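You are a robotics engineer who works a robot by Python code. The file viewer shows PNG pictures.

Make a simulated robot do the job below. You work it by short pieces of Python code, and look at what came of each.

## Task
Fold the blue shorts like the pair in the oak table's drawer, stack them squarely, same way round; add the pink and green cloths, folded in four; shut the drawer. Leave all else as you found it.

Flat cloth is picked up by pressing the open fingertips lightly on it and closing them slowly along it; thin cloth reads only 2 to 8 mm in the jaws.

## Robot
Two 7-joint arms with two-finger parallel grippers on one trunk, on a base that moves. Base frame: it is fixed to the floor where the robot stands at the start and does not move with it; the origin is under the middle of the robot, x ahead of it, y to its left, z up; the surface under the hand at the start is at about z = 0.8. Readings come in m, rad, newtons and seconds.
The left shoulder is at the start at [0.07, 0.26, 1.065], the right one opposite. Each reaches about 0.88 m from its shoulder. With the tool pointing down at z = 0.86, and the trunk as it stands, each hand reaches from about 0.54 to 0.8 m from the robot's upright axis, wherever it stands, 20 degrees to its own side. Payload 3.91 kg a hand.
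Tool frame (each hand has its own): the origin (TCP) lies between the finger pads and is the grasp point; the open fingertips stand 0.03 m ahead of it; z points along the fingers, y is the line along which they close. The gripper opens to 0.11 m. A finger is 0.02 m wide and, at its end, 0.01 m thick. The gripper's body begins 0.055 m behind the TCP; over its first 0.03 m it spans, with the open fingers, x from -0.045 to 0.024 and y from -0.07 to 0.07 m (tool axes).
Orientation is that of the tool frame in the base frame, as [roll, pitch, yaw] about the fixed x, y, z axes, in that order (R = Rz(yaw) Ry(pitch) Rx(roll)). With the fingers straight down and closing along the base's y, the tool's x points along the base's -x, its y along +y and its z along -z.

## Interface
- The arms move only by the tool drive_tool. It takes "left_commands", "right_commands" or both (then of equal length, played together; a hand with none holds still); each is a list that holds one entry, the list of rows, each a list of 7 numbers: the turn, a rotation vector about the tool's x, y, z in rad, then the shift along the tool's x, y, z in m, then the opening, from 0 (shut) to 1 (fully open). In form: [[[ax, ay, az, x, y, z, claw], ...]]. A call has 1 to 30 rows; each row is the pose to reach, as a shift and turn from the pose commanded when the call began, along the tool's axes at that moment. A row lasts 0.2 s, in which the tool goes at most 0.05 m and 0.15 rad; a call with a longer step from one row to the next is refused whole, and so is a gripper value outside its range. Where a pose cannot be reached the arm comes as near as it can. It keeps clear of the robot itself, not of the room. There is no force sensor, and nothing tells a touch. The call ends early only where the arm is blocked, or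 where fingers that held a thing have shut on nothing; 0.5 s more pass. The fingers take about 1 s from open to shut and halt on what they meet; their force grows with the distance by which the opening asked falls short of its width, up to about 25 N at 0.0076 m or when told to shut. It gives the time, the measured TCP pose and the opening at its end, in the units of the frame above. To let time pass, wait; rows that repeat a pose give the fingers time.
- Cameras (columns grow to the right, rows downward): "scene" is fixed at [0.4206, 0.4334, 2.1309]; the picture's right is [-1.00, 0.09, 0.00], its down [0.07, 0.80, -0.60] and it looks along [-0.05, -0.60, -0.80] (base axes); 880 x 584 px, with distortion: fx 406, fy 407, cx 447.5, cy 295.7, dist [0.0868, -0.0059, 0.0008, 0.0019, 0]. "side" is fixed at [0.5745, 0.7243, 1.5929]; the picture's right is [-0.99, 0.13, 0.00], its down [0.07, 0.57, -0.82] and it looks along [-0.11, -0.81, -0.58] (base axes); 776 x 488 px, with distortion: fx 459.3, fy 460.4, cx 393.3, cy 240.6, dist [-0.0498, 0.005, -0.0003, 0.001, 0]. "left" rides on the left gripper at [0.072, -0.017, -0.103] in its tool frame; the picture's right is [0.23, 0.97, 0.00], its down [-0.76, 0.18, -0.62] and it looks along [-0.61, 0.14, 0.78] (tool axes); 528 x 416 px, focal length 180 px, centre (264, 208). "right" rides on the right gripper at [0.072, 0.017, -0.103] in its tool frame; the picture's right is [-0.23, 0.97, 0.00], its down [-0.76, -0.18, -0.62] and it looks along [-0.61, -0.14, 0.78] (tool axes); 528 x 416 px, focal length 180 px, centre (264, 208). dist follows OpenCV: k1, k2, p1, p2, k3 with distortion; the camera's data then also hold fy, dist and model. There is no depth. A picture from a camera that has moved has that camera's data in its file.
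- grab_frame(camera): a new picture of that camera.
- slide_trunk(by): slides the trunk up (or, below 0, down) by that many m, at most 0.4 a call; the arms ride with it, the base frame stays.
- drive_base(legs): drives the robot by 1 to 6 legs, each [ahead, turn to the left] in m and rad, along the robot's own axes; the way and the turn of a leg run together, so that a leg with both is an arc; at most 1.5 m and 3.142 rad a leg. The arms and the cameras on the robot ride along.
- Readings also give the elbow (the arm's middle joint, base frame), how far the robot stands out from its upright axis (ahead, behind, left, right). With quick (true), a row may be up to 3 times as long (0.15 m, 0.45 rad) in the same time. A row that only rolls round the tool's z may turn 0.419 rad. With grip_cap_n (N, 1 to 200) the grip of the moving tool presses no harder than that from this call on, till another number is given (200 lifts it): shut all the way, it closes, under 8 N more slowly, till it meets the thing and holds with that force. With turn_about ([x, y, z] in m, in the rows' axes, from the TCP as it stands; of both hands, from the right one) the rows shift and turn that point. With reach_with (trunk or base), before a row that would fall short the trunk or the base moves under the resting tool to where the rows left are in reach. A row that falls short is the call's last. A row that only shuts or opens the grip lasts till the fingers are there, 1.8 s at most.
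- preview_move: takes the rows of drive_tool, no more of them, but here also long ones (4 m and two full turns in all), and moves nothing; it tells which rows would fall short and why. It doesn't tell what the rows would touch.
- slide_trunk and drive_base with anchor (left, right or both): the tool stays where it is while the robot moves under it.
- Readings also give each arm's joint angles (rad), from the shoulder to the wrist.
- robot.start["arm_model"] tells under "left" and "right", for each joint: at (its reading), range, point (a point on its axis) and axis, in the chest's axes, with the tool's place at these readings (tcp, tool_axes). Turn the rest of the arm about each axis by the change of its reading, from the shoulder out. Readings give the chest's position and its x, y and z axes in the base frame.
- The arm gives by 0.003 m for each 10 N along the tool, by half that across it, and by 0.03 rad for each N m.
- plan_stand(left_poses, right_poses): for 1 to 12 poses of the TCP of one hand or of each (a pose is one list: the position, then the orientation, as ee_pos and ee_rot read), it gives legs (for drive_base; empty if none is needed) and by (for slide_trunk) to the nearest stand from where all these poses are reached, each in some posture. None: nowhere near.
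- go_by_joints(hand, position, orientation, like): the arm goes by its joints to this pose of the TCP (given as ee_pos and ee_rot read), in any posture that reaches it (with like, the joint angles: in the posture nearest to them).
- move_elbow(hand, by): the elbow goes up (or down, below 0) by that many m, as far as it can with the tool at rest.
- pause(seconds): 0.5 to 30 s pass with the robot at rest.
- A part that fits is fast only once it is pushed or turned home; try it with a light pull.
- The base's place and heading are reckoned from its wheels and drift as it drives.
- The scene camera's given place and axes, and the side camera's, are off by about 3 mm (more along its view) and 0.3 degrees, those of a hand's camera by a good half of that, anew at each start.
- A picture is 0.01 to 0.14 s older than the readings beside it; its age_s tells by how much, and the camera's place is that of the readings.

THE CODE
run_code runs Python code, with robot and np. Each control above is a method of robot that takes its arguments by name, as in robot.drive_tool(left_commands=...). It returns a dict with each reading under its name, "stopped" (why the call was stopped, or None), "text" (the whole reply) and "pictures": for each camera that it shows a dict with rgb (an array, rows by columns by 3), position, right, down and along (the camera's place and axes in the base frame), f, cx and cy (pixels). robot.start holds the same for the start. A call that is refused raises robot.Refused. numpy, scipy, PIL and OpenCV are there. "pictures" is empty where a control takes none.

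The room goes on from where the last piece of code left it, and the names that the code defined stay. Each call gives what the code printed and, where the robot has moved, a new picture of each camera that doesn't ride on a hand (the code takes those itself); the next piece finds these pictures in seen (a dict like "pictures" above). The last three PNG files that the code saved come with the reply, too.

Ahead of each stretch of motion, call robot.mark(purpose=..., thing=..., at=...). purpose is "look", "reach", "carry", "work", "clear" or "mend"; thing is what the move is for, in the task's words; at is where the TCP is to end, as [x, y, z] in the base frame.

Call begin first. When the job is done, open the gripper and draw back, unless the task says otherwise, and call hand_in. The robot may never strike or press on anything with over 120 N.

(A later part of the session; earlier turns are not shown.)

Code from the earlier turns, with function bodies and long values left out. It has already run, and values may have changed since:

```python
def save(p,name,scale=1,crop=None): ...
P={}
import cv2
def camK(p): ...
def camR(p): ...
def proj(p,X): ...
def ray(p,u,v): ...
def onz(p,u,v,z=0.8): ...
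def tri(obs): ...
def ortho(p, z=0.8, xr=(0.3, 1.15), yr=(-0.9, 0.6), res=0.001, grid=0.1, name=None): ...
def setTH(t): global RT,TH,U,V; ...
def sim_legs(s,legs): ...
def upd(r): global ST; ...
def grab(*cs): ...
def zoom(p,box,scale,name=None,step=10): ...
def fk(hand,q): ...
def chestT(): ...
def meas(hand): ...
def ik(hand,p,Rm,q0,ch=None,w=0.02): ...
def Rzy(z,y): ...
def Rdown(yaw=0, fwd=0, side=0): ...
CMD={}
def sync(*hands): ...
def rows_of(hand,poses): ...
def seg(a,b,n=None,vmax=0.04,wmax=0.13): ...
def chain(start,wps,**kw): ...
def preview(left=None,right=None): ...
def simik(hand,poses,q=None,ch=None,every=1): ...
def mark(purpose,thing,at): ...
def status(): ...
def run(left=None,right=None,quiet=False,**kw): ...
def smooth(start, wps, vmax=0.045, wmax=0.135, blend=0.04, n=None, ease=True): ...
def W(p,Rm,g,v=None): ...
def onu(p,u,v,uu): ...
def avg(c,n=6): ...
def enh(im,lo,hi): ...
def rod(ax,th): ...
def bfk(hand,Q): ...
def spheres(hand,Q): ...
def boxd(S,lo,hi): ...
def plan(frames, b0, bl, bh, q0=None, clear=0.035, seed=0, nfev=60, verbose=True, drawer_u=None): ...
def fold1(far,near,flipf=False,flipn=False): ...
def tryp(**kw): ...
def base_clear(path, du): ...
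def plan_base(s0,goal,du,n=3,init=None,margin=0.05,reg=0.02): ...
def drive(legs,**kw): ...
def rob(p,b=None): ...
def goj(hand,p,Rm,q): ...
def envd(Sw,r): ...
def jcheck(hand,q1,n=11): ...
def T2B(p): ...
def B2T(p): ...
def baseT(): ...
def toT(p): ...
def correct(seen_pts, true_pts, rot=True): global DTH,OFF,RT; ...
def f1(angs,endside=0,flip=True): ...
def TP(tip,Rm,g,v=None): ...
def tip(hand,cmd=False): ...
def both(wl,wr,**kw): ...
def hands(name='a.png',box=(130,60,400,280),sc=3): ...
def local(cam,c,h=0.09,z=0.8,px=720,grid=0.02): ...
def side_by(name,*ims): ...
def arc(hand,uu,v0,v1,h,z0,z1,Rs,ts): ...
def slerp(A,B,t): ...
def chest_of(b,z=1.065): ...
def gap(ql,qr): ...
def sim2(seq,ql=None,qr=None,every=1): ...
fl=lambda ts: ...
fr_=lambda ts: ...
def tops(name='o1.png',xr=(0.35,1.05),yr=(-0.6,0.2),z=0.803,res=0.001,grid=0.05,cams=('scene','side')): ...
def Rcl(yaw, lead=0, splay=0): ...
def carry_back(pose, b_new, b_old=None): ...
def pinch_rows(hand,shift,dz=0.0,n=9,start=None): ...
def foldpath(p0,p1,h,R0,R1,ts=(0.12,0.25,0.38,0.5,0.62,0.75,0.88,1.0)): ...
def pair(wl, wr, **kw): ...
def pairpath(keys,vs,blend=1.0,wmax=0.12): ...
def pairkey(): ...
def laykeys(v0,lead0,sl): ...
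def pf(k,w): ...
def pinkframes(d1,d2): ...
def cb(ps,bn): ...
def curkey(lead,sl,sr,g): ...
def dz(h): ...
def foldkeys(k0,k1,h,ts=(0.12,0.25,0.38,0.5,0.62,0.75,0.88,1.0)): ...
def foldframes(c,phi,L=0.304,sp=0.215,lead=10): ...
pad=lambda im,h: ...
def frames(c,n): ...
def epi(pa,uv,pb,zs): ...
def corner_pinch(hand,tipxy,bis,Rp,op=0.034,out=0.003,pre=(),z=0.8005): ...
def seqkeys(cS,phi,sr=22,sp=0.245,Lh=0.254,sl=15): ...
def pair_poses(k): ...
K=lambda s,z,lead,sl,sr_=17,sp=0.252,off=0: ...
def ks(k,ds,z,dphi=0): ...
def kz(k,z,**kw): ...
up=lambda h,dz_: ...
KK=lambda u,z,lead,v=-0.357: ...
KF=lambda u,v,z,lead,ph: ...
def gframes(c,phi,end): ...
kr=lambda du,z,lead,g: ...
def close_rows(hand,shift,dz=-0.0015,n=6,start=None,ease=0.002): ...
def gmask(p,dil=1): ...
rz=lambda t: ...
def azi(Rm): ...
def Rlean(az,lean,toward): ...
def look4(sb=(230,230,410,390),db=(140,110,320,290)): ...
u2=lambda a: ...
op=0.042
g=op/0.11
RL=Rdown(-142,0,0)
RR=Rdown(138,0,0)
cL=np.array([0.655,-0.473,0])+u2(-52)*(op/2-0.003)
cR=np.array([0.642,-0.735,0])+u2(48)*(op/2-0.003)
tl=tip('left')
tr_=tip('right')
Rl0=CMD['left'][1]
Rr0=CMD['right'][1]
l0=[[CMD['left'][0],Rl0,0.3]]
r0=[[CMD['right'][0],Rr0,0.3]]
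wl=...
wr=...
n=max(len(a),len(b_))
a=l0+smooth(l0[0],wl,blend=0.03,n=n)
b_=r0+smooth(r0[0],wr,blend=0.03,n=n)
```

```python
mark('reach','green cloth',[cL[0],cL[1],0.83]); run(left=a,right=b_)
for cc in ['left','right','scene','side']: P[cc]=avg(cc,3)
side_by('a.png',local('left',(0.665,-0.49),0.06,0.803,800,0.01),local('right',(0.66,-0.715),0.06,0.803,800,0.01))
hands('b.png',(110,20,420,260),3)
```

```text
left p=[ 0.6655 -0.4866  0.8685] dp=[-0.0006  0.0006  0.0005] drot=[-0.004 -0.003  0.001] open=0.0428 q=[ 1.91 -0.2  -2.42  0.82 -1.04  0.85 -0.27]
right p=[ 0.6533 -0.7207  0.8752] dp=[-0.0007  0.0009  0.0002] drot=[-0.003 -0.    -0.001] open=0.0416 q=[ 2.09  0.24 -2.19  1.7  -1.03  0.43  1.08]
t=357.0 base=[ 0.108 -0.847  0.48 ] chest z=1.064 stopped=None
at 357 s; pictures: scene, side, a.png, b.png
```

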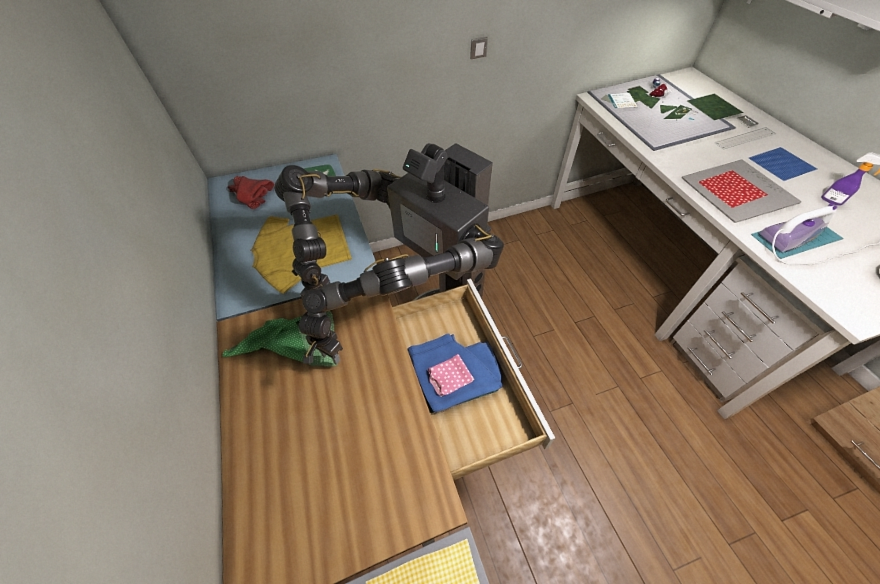

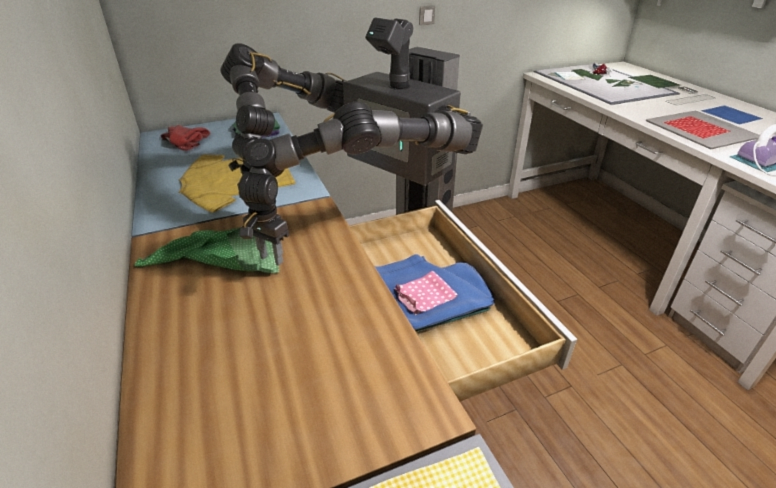

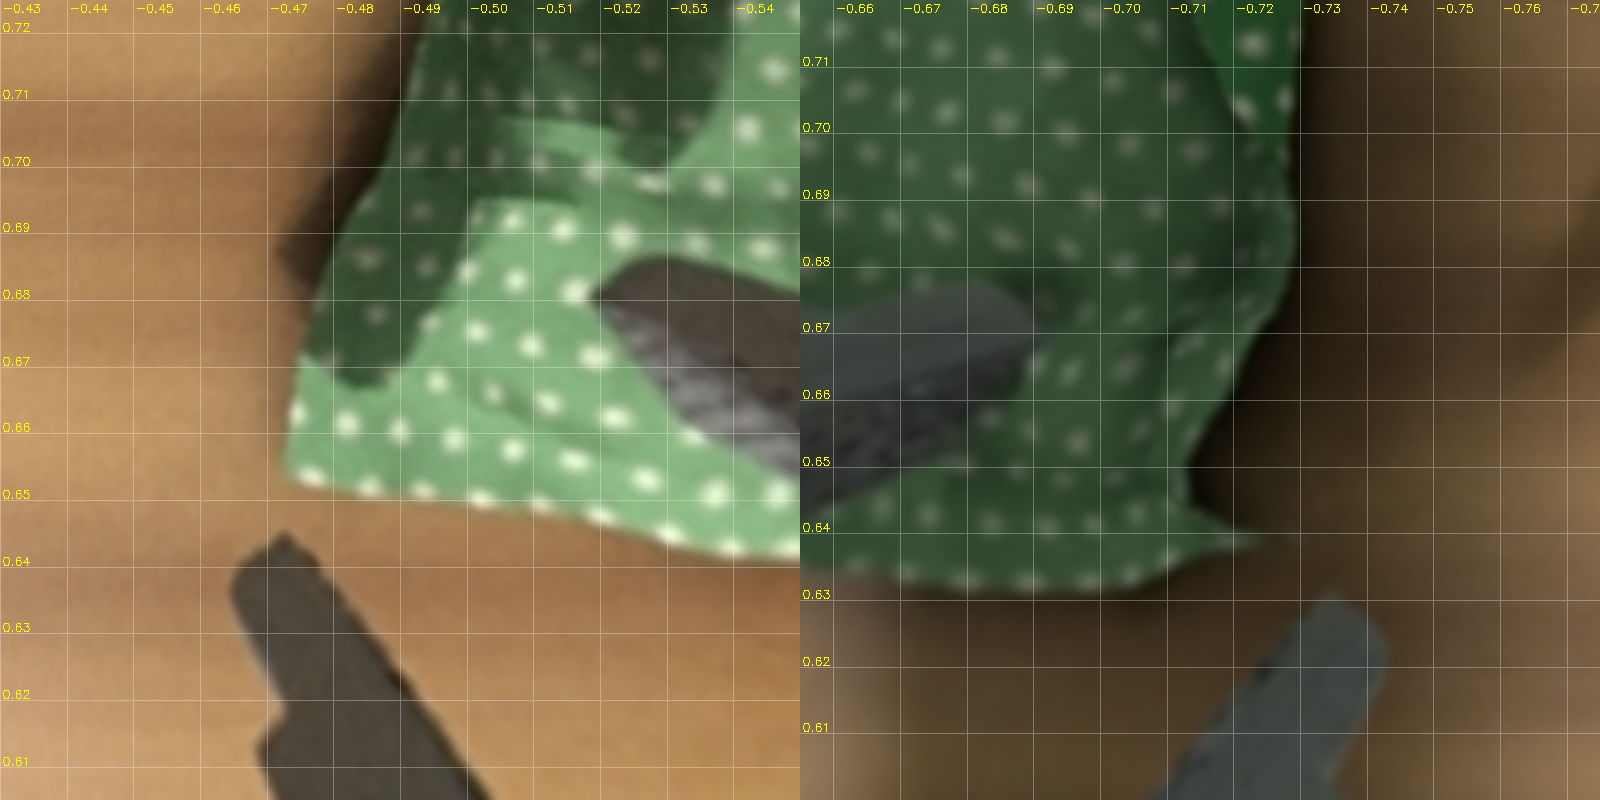

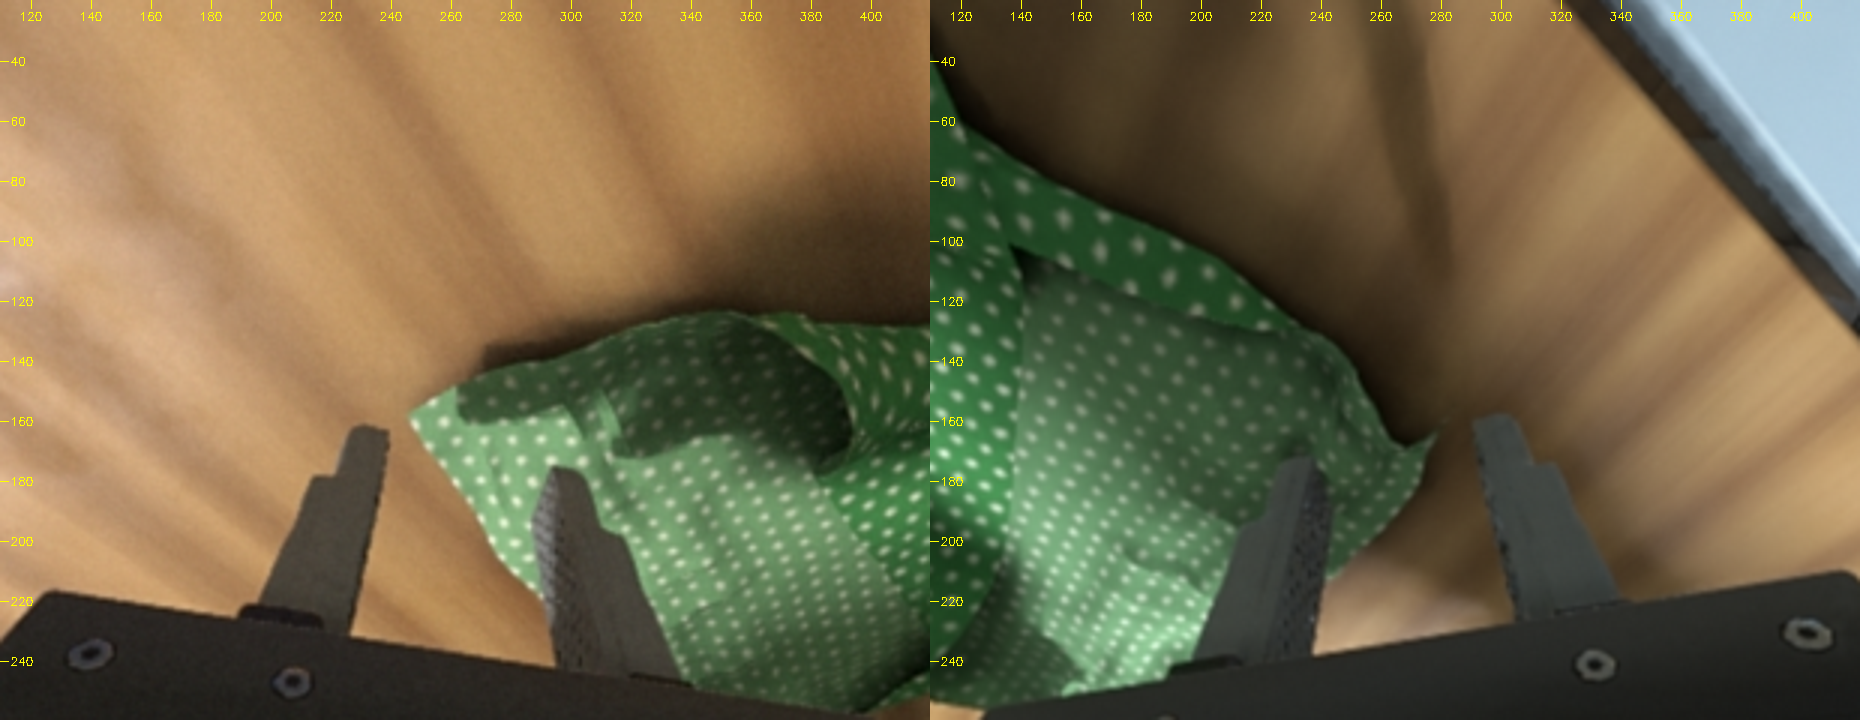

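```python
pr=toT(P['right']); 
for z in [0.803,0.815,0.83]:
    X=onz(pr,281,161,z); print(z,X,proj(toT(P['left']),X),proj(toT(P['side']),X),proj(toT(P['scene']),X))
side_by('a.png',enh(zoom(P['left'],(250,200,450,320),5,None,20),0,255),zoom(P['side'],(220,205,310,265),10,None,10))
```

```text
0.803 [ 0.6387 -0.728   0.803 ] [[340.1923 274.0166]] [[268.0239 222.6412]] [[327.7997 309.0374]]
0.815 [ 0.6427 -0.7316  0.815 ] [[345.832  280.6904]] [[265.9525 219.1329]] [[325.8771 306.876 ]]
0.83 [ 0.6477 -0.7361  0.83  ] [[353.3868 289.6305]] [[263.3436 214.7117]] [[323.4429 304.1413]]
at 357 s; pictures: a.png
```

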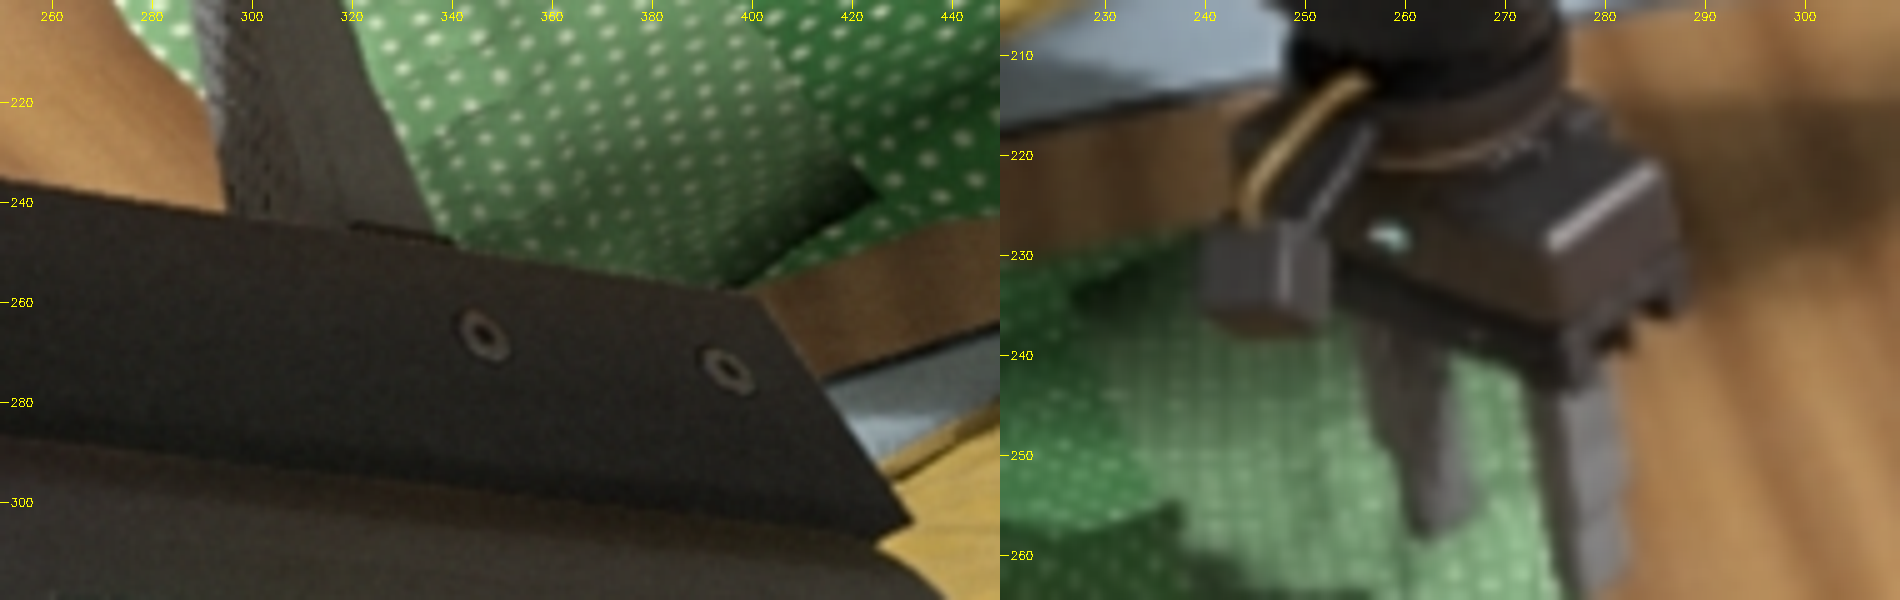

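```python
rows={}
for h,txy,bis,Rp in [('left',[0.654,-0.4725],-52,RL),('right',[0.641,-0.730],48,RR)]:
    d=u2(bis); c=np.r_[txy,0]+d*(op/2-0.0035)
    a=smooth(CMD[h],[TP([c[0],c[1],0.8135],Rp,g,0.02),TP([c[0],c[1],0.8008],Rp,g,0.008)],blend=0.02,n=5)
    rows[h]=a+close_rows(h,d*op*0.28,dz=-0.0016,n=6,start=a[-1])
print([len(v) for v in rows.values()])
mark('reach','green cloth',rows['left'][-1][0]); run(**rows)
for cc in ['left','right']: P[cc]=avg(cc,3)
hands('b.png',(150,60,380,260),4)
```

```text
[14, 14]
left p=[ 0.6713 -0.4953  0.8313] dp=[-0.0007  0.0003  0.0001] drot=[-0.003  0.004  0.001] open=0.0017 q=[ 1.82 -0.24 -2.42  0.73 -1.06  0.82 -0.31]
right p=[ 0.6599 -0.7077  0.8312] dp=[-0.0006  0.0005  0.    ] drot=[-0.    -0.003 -0.001] open=0.0019 q=[ 1.99  0.2  -2.21  1.64 -1.    0.37  1.06]
t=359.9 base=[ 0.108 -0.847  0.48 ] chest z=1.064 stopped=None
at 360 s; pictures: scene, side, b.png
```

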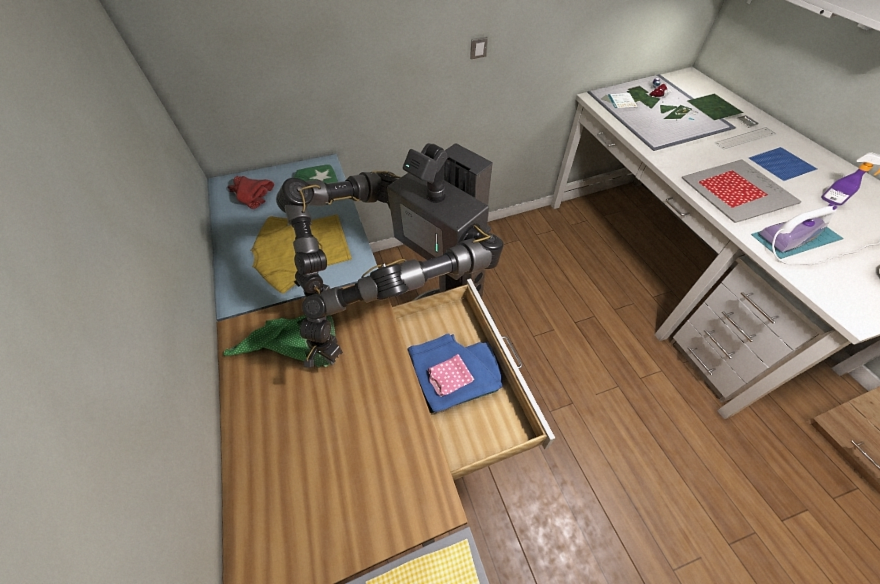

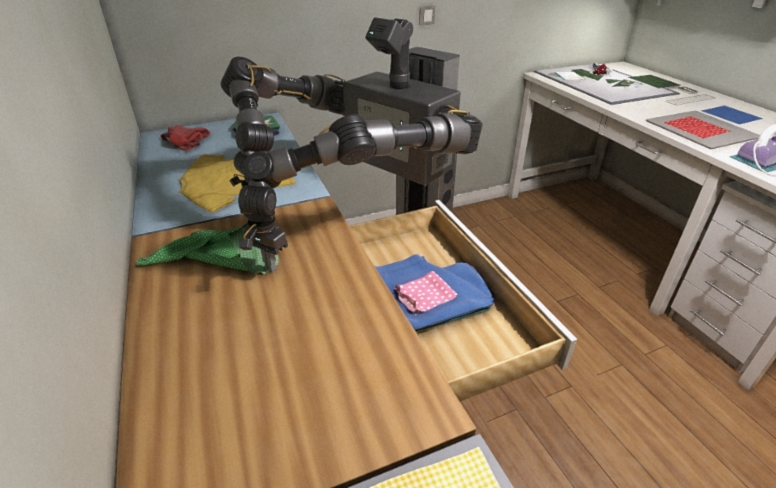

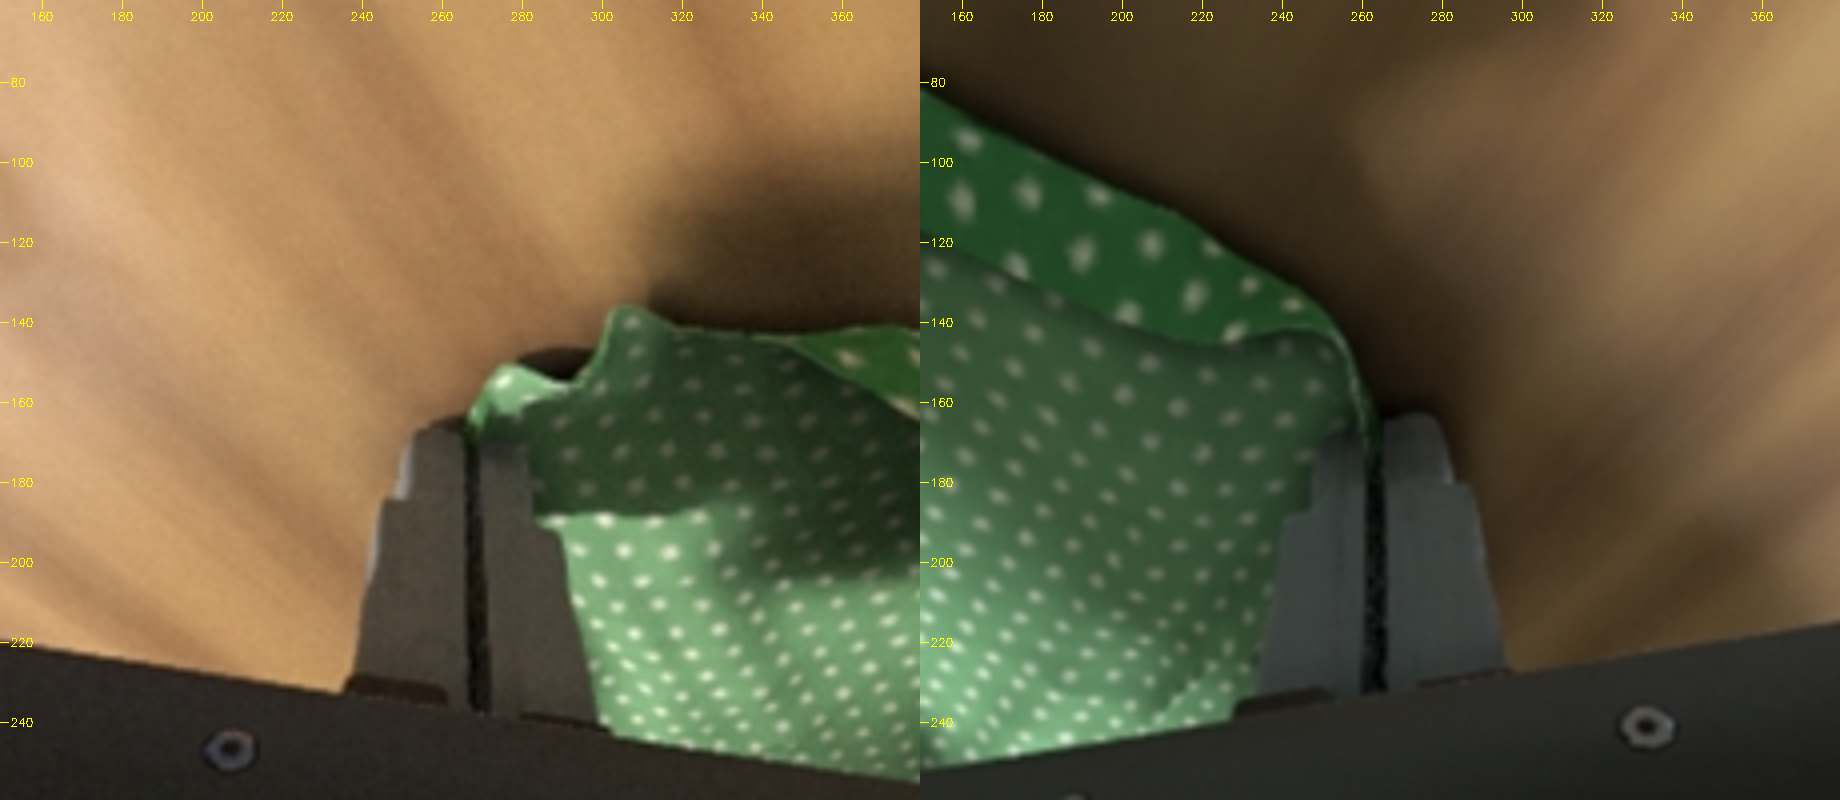

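```python
print(pairkey())
def seq2(cS,phi,sp=0.232,Lh=0.40,lead=36,sl=15,sr=22):
    nn=u2(phi+90)[:2]; cS=np.array(cS); q=Lh/4
    kh=[*(cS+(q+0.02)*nn),0.80+Lh+0.035,phi,lead,30,sr,sp,0]
    tr=[kh,[*(cS+(q-0.01)*nn),0.80+Lh-0.04,phi,lead-4,28,sr,sp,0],[*(cS-0.0*nn),0.80+Lh*0.66,phi,22,sl+5,sr,sp,0],[*(cS-(q+0.035)*nn),0.80+Lh*0.36,phi,8,sl,sr,sp,0]]
    fo=[tr[-1],[*(cS-(q-0.04)*nn),0.80+Lh*0.36,phi,10,sl,sr,sp,0],[*(cS+0.02*nn),0.80+Lh*0.24,phi,12,sl+3,sr,sp,0],[*(cS+(q-0.02)*nn),0.815,phi,14,sl+6,sr,sp,0]]
    return nn,kh,tr,fo
def lift_rows(kh):
    c0,phi0,sp0=pairkey()
    k1=[c0[0]+0.015,c0[1]+0.005,0.90,phi0+6,4,8,8,sp0+0.006,0]
    k2=[(c0[0]+kh[0])/2+0.015,(c0[1]+kh[1])/2,1.08,(phi0+kh[3])/2+4,20,20,16,sp0+0.012,0]
    p1=pair_poses(k1); p2=pair_poses(k2); p3=pair_poses(kh)
    p1=[TP(p1[0][0]+0.03*p1[0][1][:,2],slerp(CMD['left'][1],p1[0][1],0.55),0),TP(p1[1][0]+0.03*p1[1][1][:,2],slerp(CMD['right'][1],p1[1][1],0.7),0)]
    return both([p1[0],p2[0],p3[0]],[p1[1],p2[1],p3[1]],vmax=0.04,blend=0.04)
for cS,phi in [((0.63,-0.54),-48),((0.62,-0.56),-52)]:
    nn,kh,tr,fo=seq2(cS,phi); a,b_=lift_rows(kh)
    tryp(left=a,right=b_)
    ks_=[pair_poses(k) for k in tr+fo[1:]]
    tryp(left=a[3::4]+[k[0] for k in ks_],right=b_[3::4]+[k[1] for k in ks_])
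print([round(float(np.linalg.norm(x[0]+0.03*x[1][:,2]-y[0]-0.03*y[1][:,2])),3) for x,y in zip(a,b_)])
```

```text
(array([ 0.6656, -0.6015,  0.8013]), np.float64(-92.99942363538007), np.float64(0.21265348467243828))
17 every row is in reach
11 every row is in reach
17 every row is in reach
11 every row is in reach
[0.213, 0.214, 0.216, 0.217, 0.22, 0.222, 0.22, 0.218, 0.217, 0.217, 0.219, 0.218, 0.22, 0.222, 0.226, 0.231, 0.232]
at 360 s; pictures: scene, side
```

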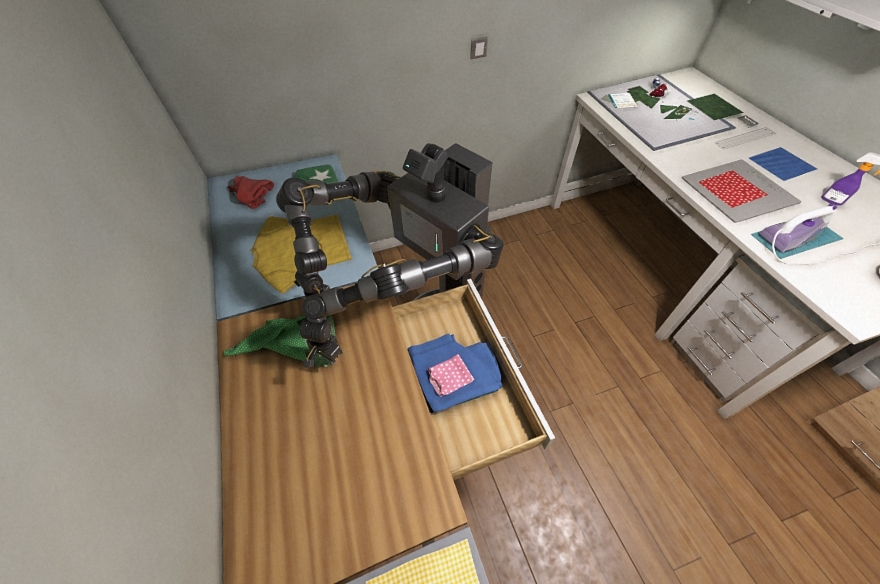

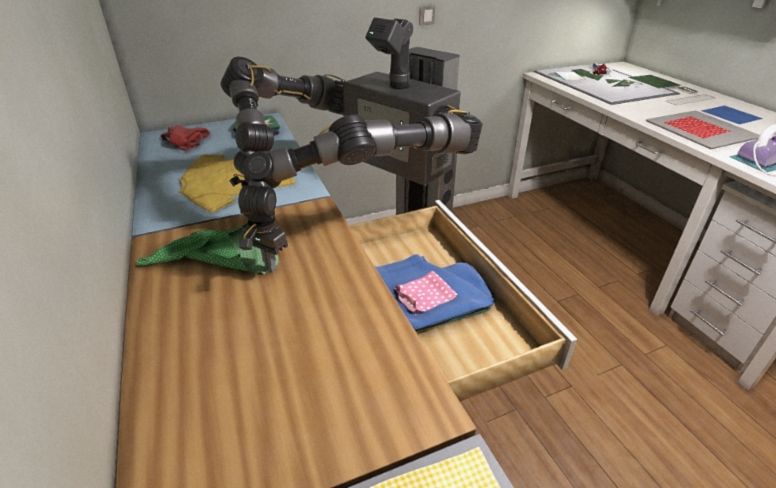

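```python
cS,phi=(0.63,-0.54),-48
nn,kh,tr,fo=seq2(cS,phi); a,b_=lift_rows(kh)
mark('work','green cloth',a[-1][0]); run(left=a,right=b_)
look4((220,230,420,410),(130,60,350,300))
```

```text
left p=[ 0.6199 -0.3751  1.2611] dp=[-0.0004  0.0012  0.0003] drot=[-0.001  0.001 -0.   ] open=0.0015 q=[ 2.4   0.35 -1.8   1.12 -1.23  0.32  1.34]
right p=[ 0.789  -0.5636  1.2611] dp=[-0.0008  0.0009  0.    ] drot=[-0.003 -0.     0.003] open=0.0019 q=[ 2.28 -0.11 -2.44  0.38 -0.66  1.19  1.13]
t=363.8 base=[ 0.108 -0.847  0.48 ] chest z=1.064 stopped=None
at 366 s; pictures: scene, side, b.png
```

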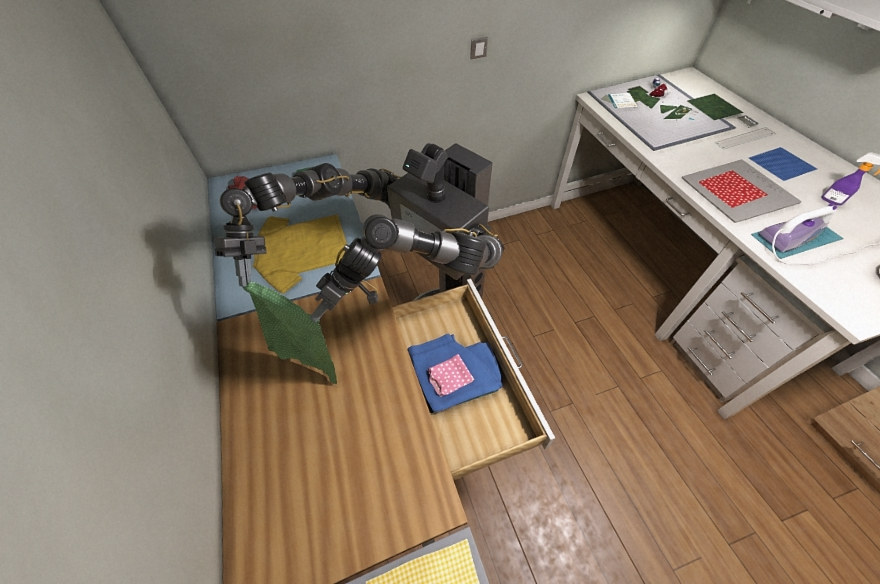

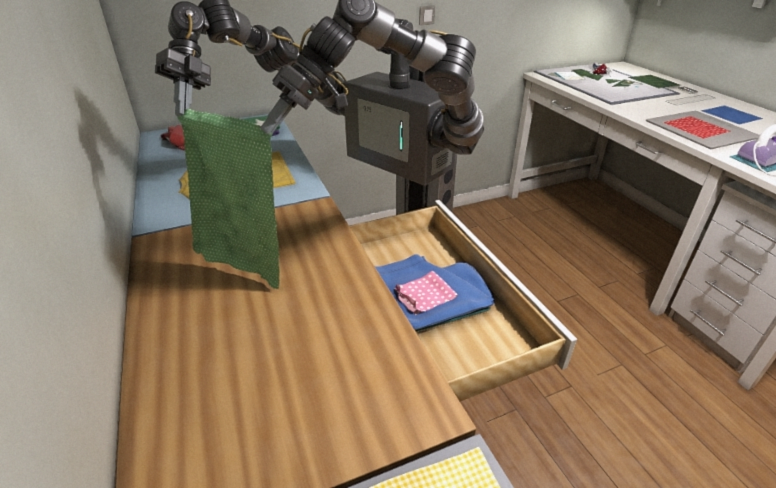

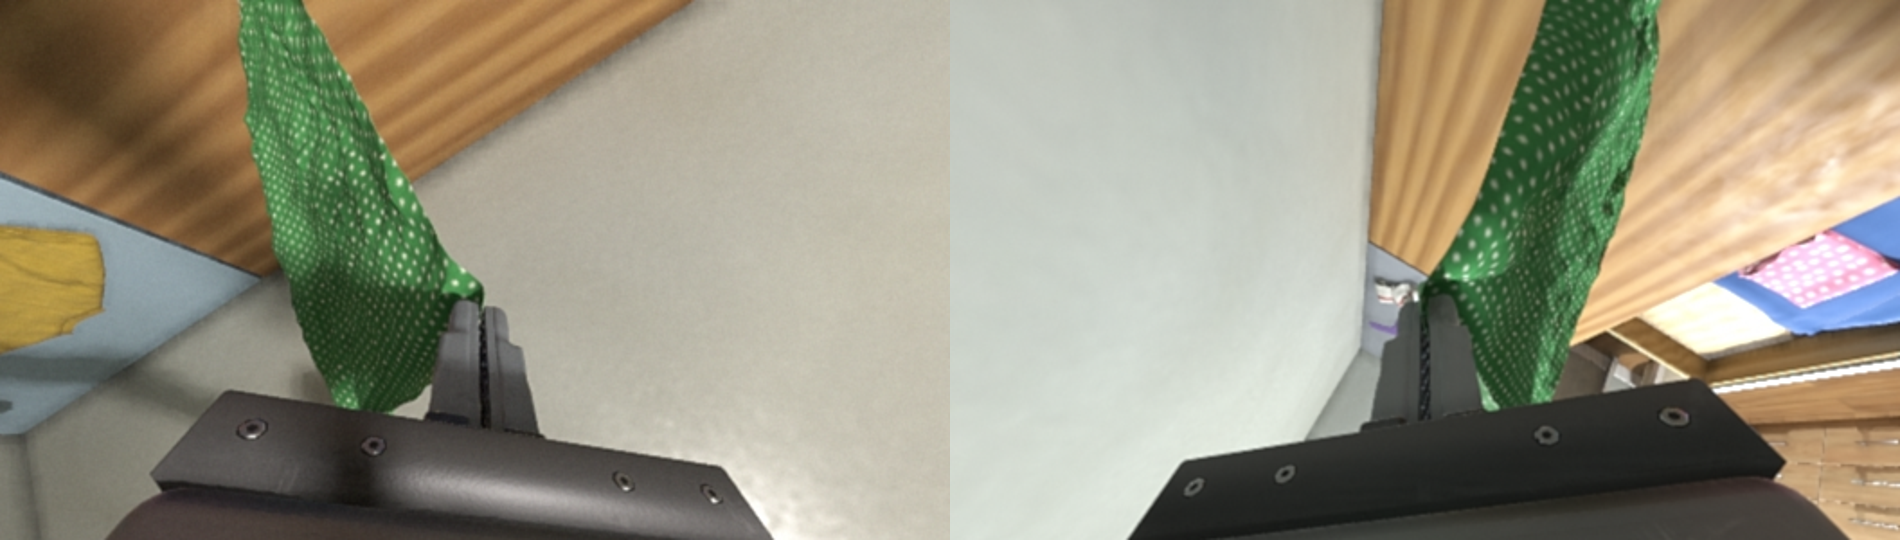

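```python
side_by('a.png',pad(zoom(P['scene'],(230,260,360,400),6,None,10),1000),pad(zoom(P['side'],(160,95,300,295),5,None,10),1000))
print(tri([(toT(P['scene']),336,383),(toT(P['side']),277.5,288)]))
print(tri([(toT(P['scene']),267,350),(toT(P['side']),193,251)]))
print(tip('left'),tip('right'))
```

```text
(array([ 0.6716, -0.407 ,  0.7999]), [array([-0.5, -0. ]), array([0.6, 0.1])])
(array([ 0.8634, -0.5903,  0.8506]), [array([0.3, 0. ]), array([-0.4, -0.1])])
[ 0.6411 -0.3724  1.2401] [ 0.7959 -0.545   1.2386]
at 366 s; pictures: a.png
```

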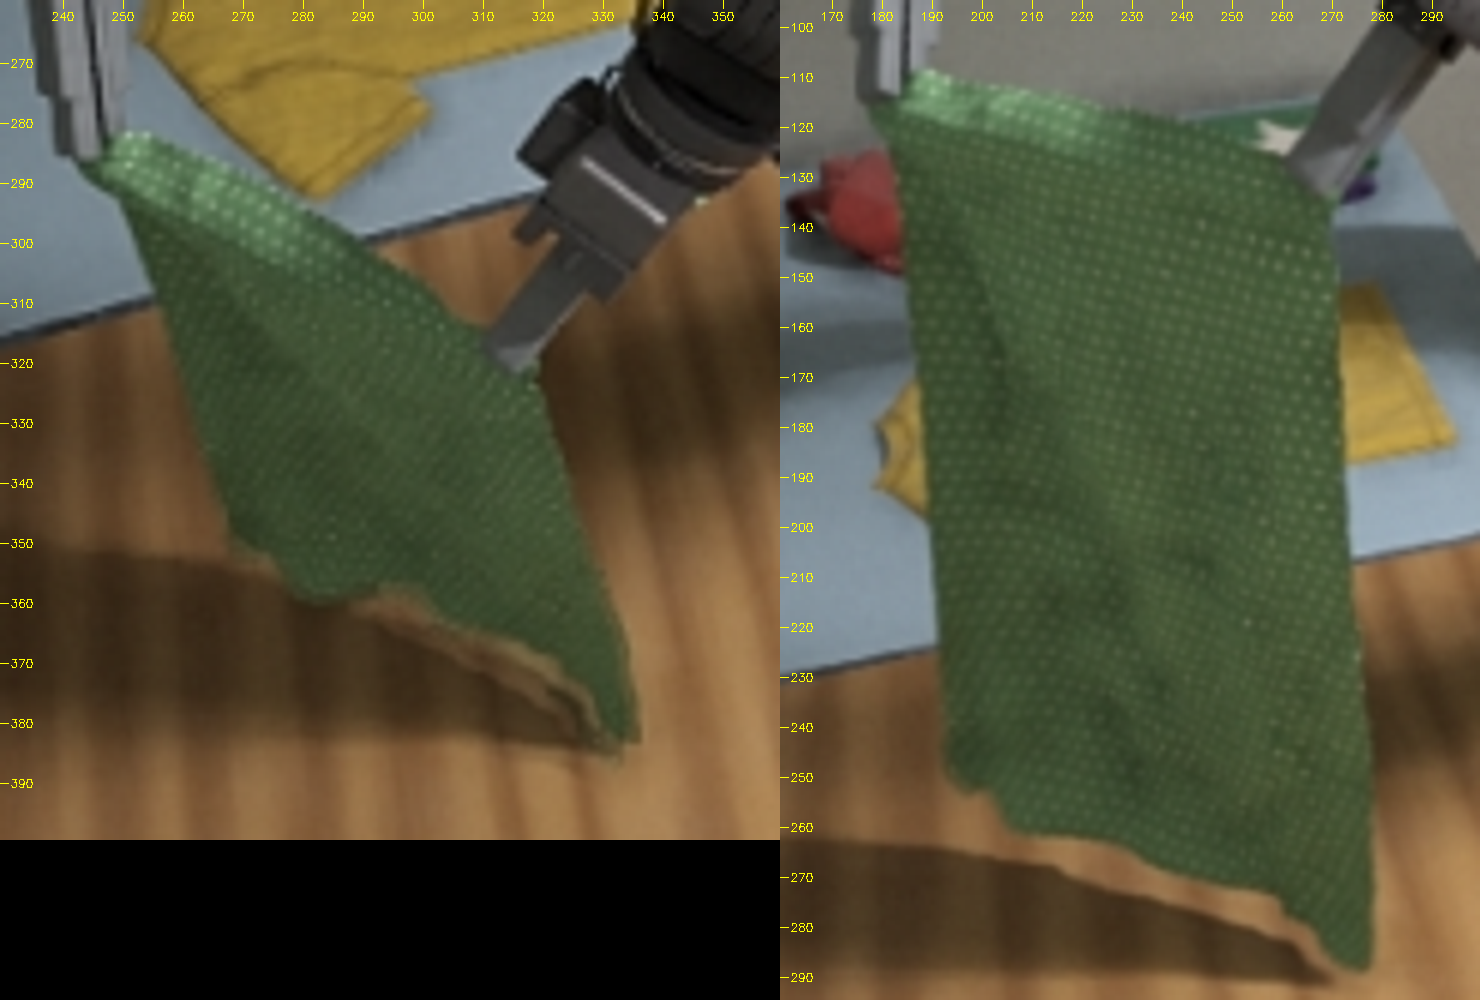

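```python
for c in ['scene','side','left','right']: P[c]=avg(c,2)
def vplane(p,c0,phi,sr=(-0.2,0.2),zr=(0.78,1.28),res=0.0006,off=0):
    d=u2(phi); n_=u2(phi+90); ss=np.arange(sr[0],sr[1],res); zs=np.arange(zr[1],zr[0],-res)
    S,Z=np.meshgrid(ss,zs); X=np.r_[c0[:2],0]+off*n_+S[...,None]*d+Z[...,None]*np.array([0,0,1.])
    uv=proj(toT(p),X.reshape(-1,3)).reshape(S.shape+(2,)).astype(np.float32)
    im=np.ascontiguousarray(cv2.remap(p['rgb'],uv[...,0],uv[...,1],cv2.INTER_CUBIC))
    for z in np.arange(0.8,zr[1],0.05):
        r=int((zr[1]-z)/res); cv2.line(im,(0,r),(25,r),(255,255,0),1); cv2.putText(im,'%.2f'%z,(2,r-2),0,0.4,(255,255,0),1)
    for s in np.arange(-0.15,0.16,0.05):
        q=int((s-sr[0])/res); cv2.line(im,(q,0),(q,20),(255,255,0),1); cv2.putText(im,'%.2f'%s,(q+2,12),0,0.4,(255,255,0),1)
    return im
c0,ph,sp=pairkey()
side_by('b.png',vplane(P['scene'],c0,ph),vplane(P['side'],c0,ph))
side_by('a.png',pad(zoom(P['scene'],(250,330,350,400),8,None,10),560),pad(zoom(P['side'],(180,230,290,300),8,None,10),560))
```

```text
at 366 s; pictures: b.png, a.png
```

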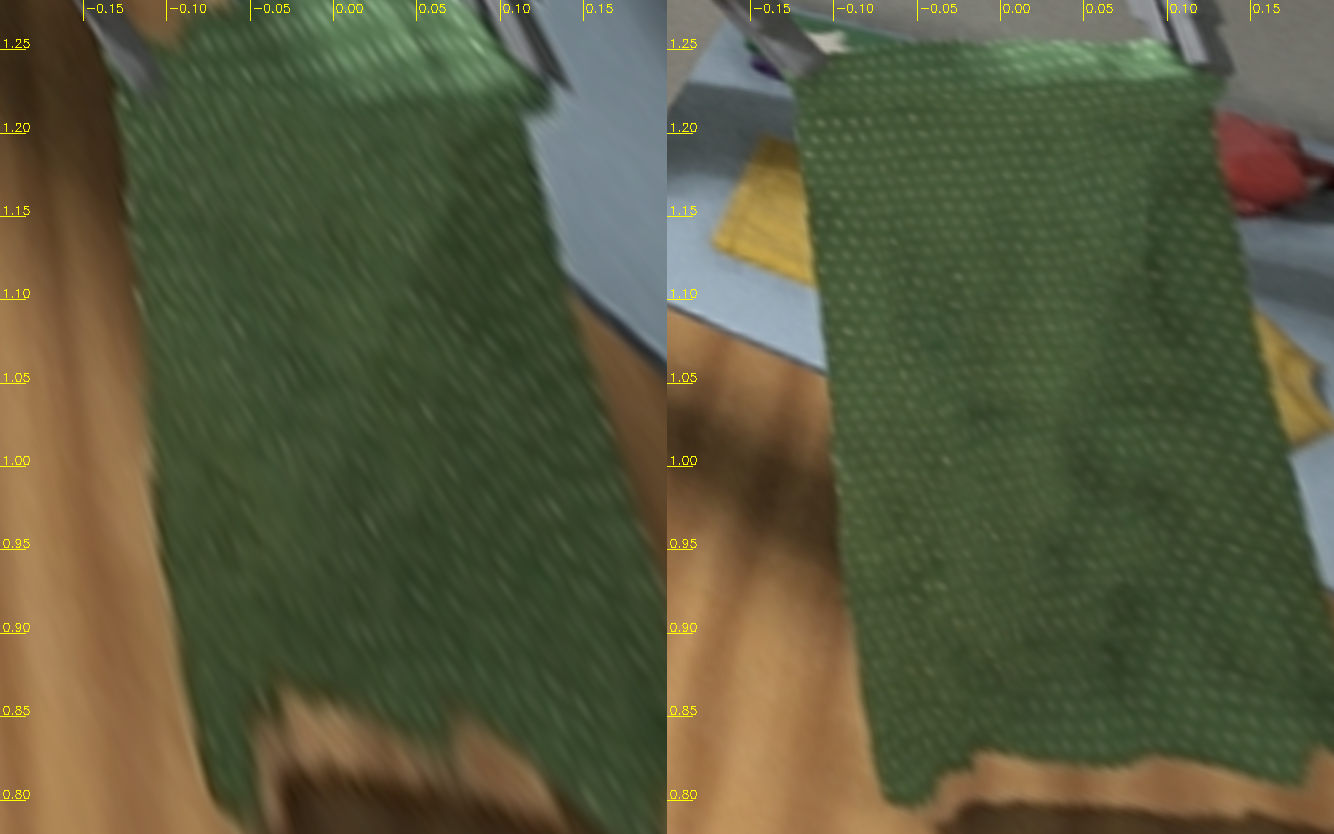

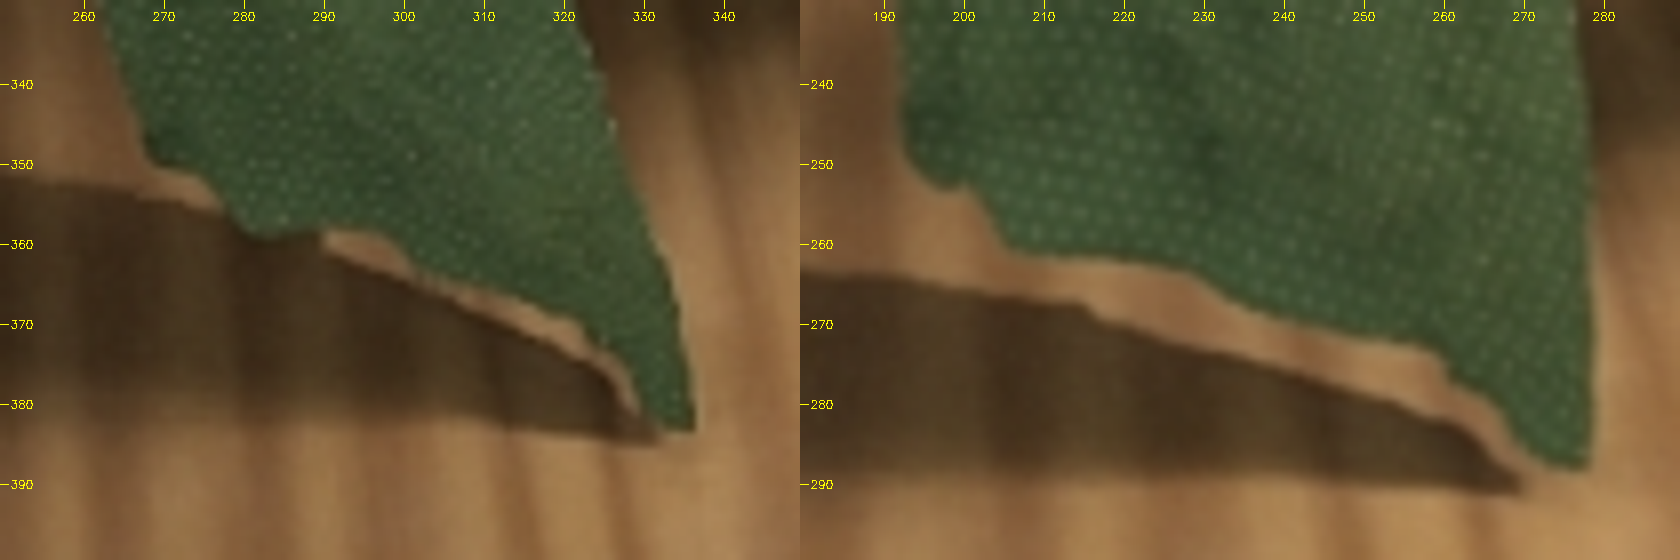

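```python
ims=[]
for i in range(3):
    upd(robot.pause(seconds=0.5)); grab('side','scene'); ims.append(zoom(P['side'],(170,100,300,300),4,None,20))
side_by('a.png',*ims)
side_by('b.png',vplane(P['scene'],c0,ph),vplane(P['side'],c0,ph))
```

```text
at 368 s; pictures: scene, side, a.png, b.png
```

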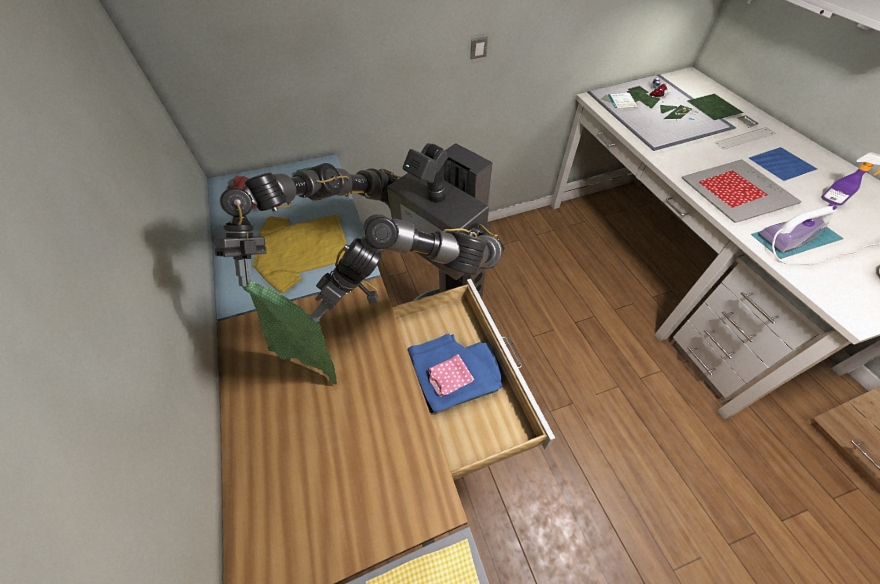

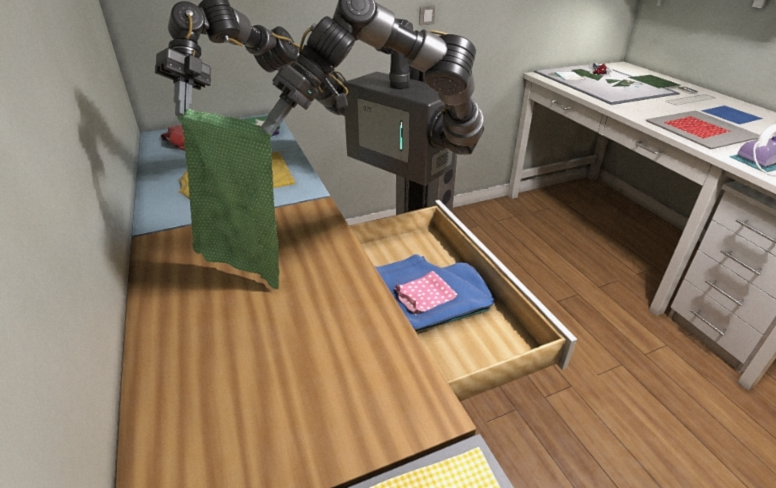

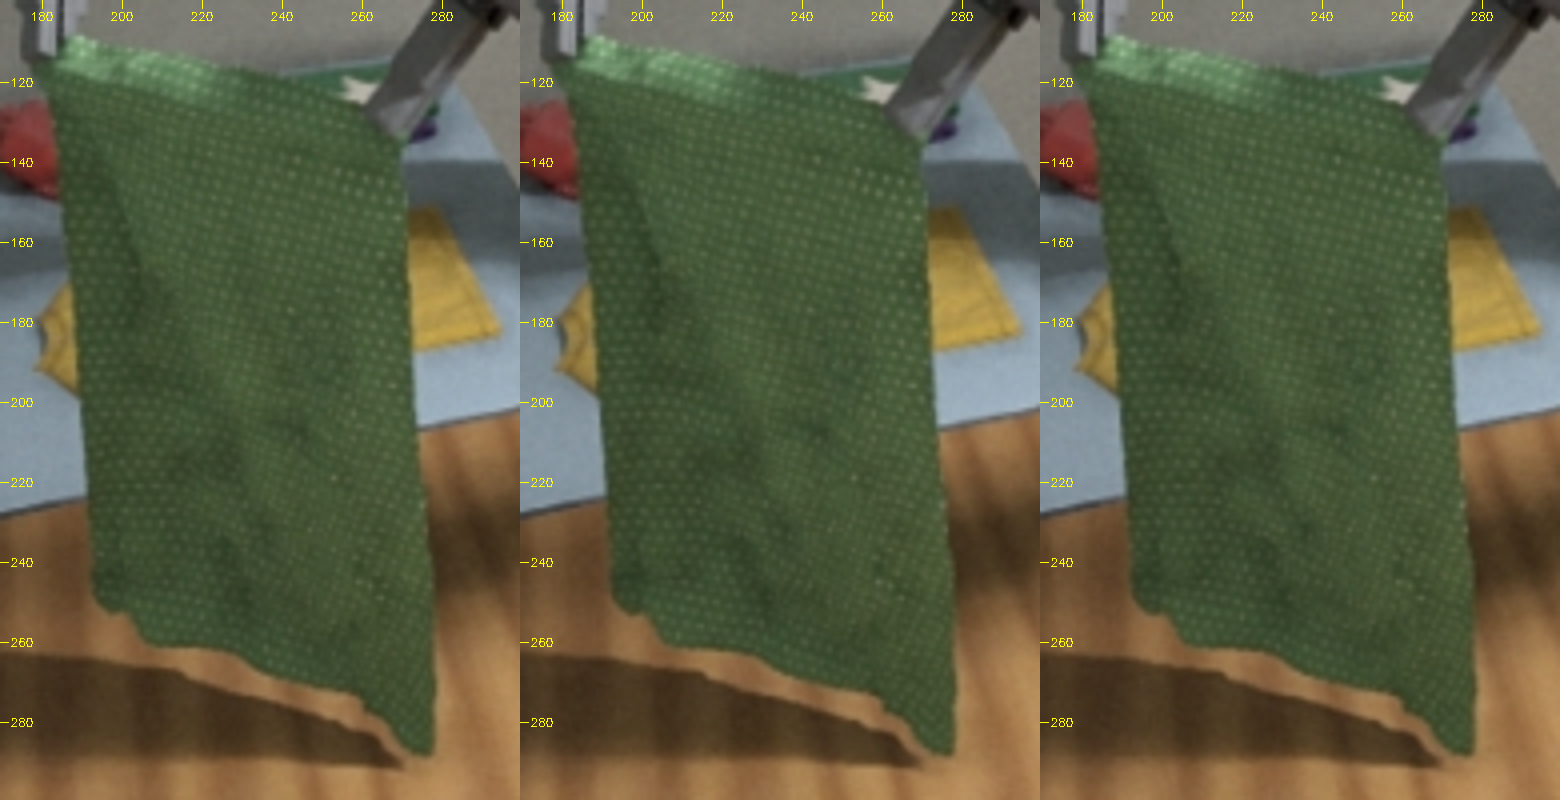

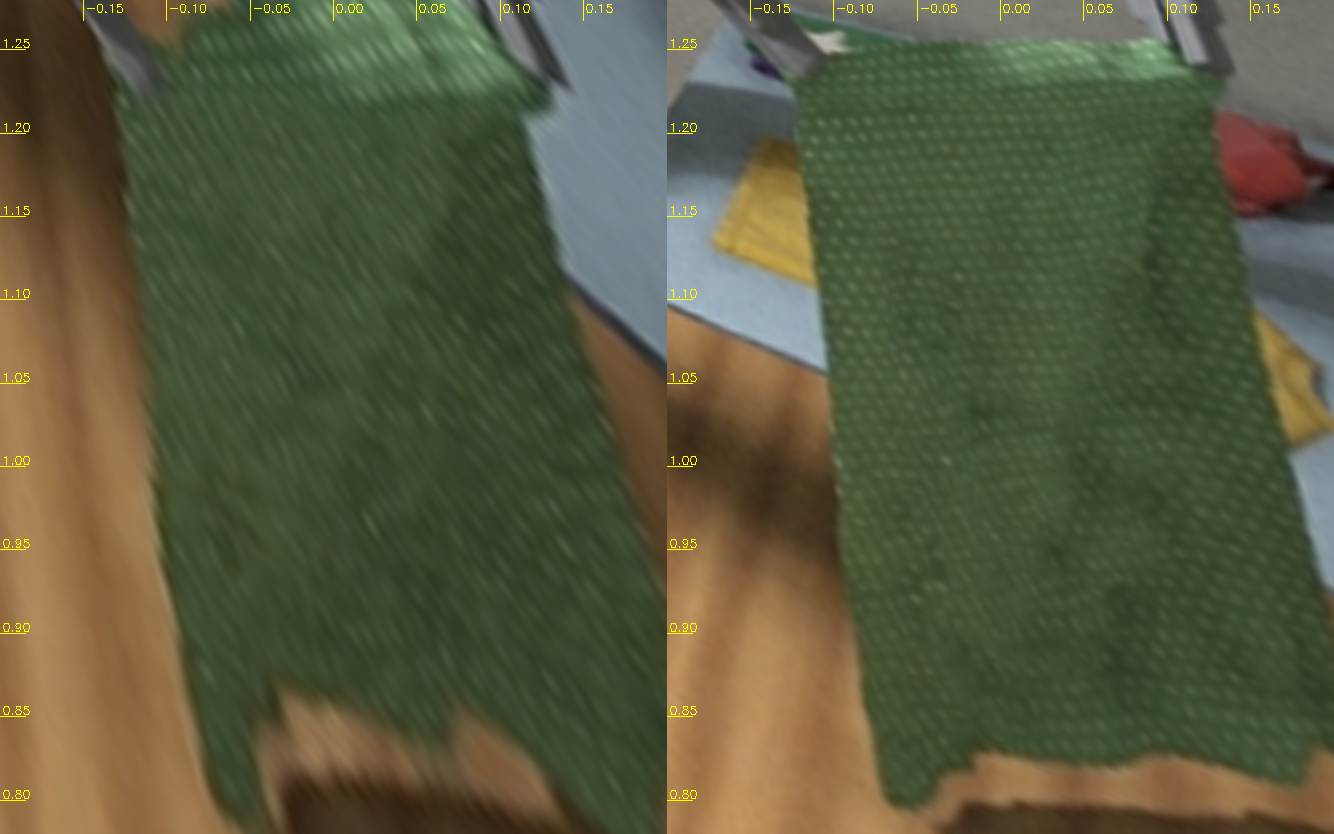

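```python
for c in ['scene','side','left','right']: P[c]=avg(c,8)
im=vplane(P['side'],c0,ph,sr=(-0.17,0.25),zr=(0.78,1.29),res=0.00045)
side_by('a.png',enh(im,25,140))
hands('b.png',(120,60,400,280),3)
```

```text
at 368 s; pictures: a.png, b.png
```

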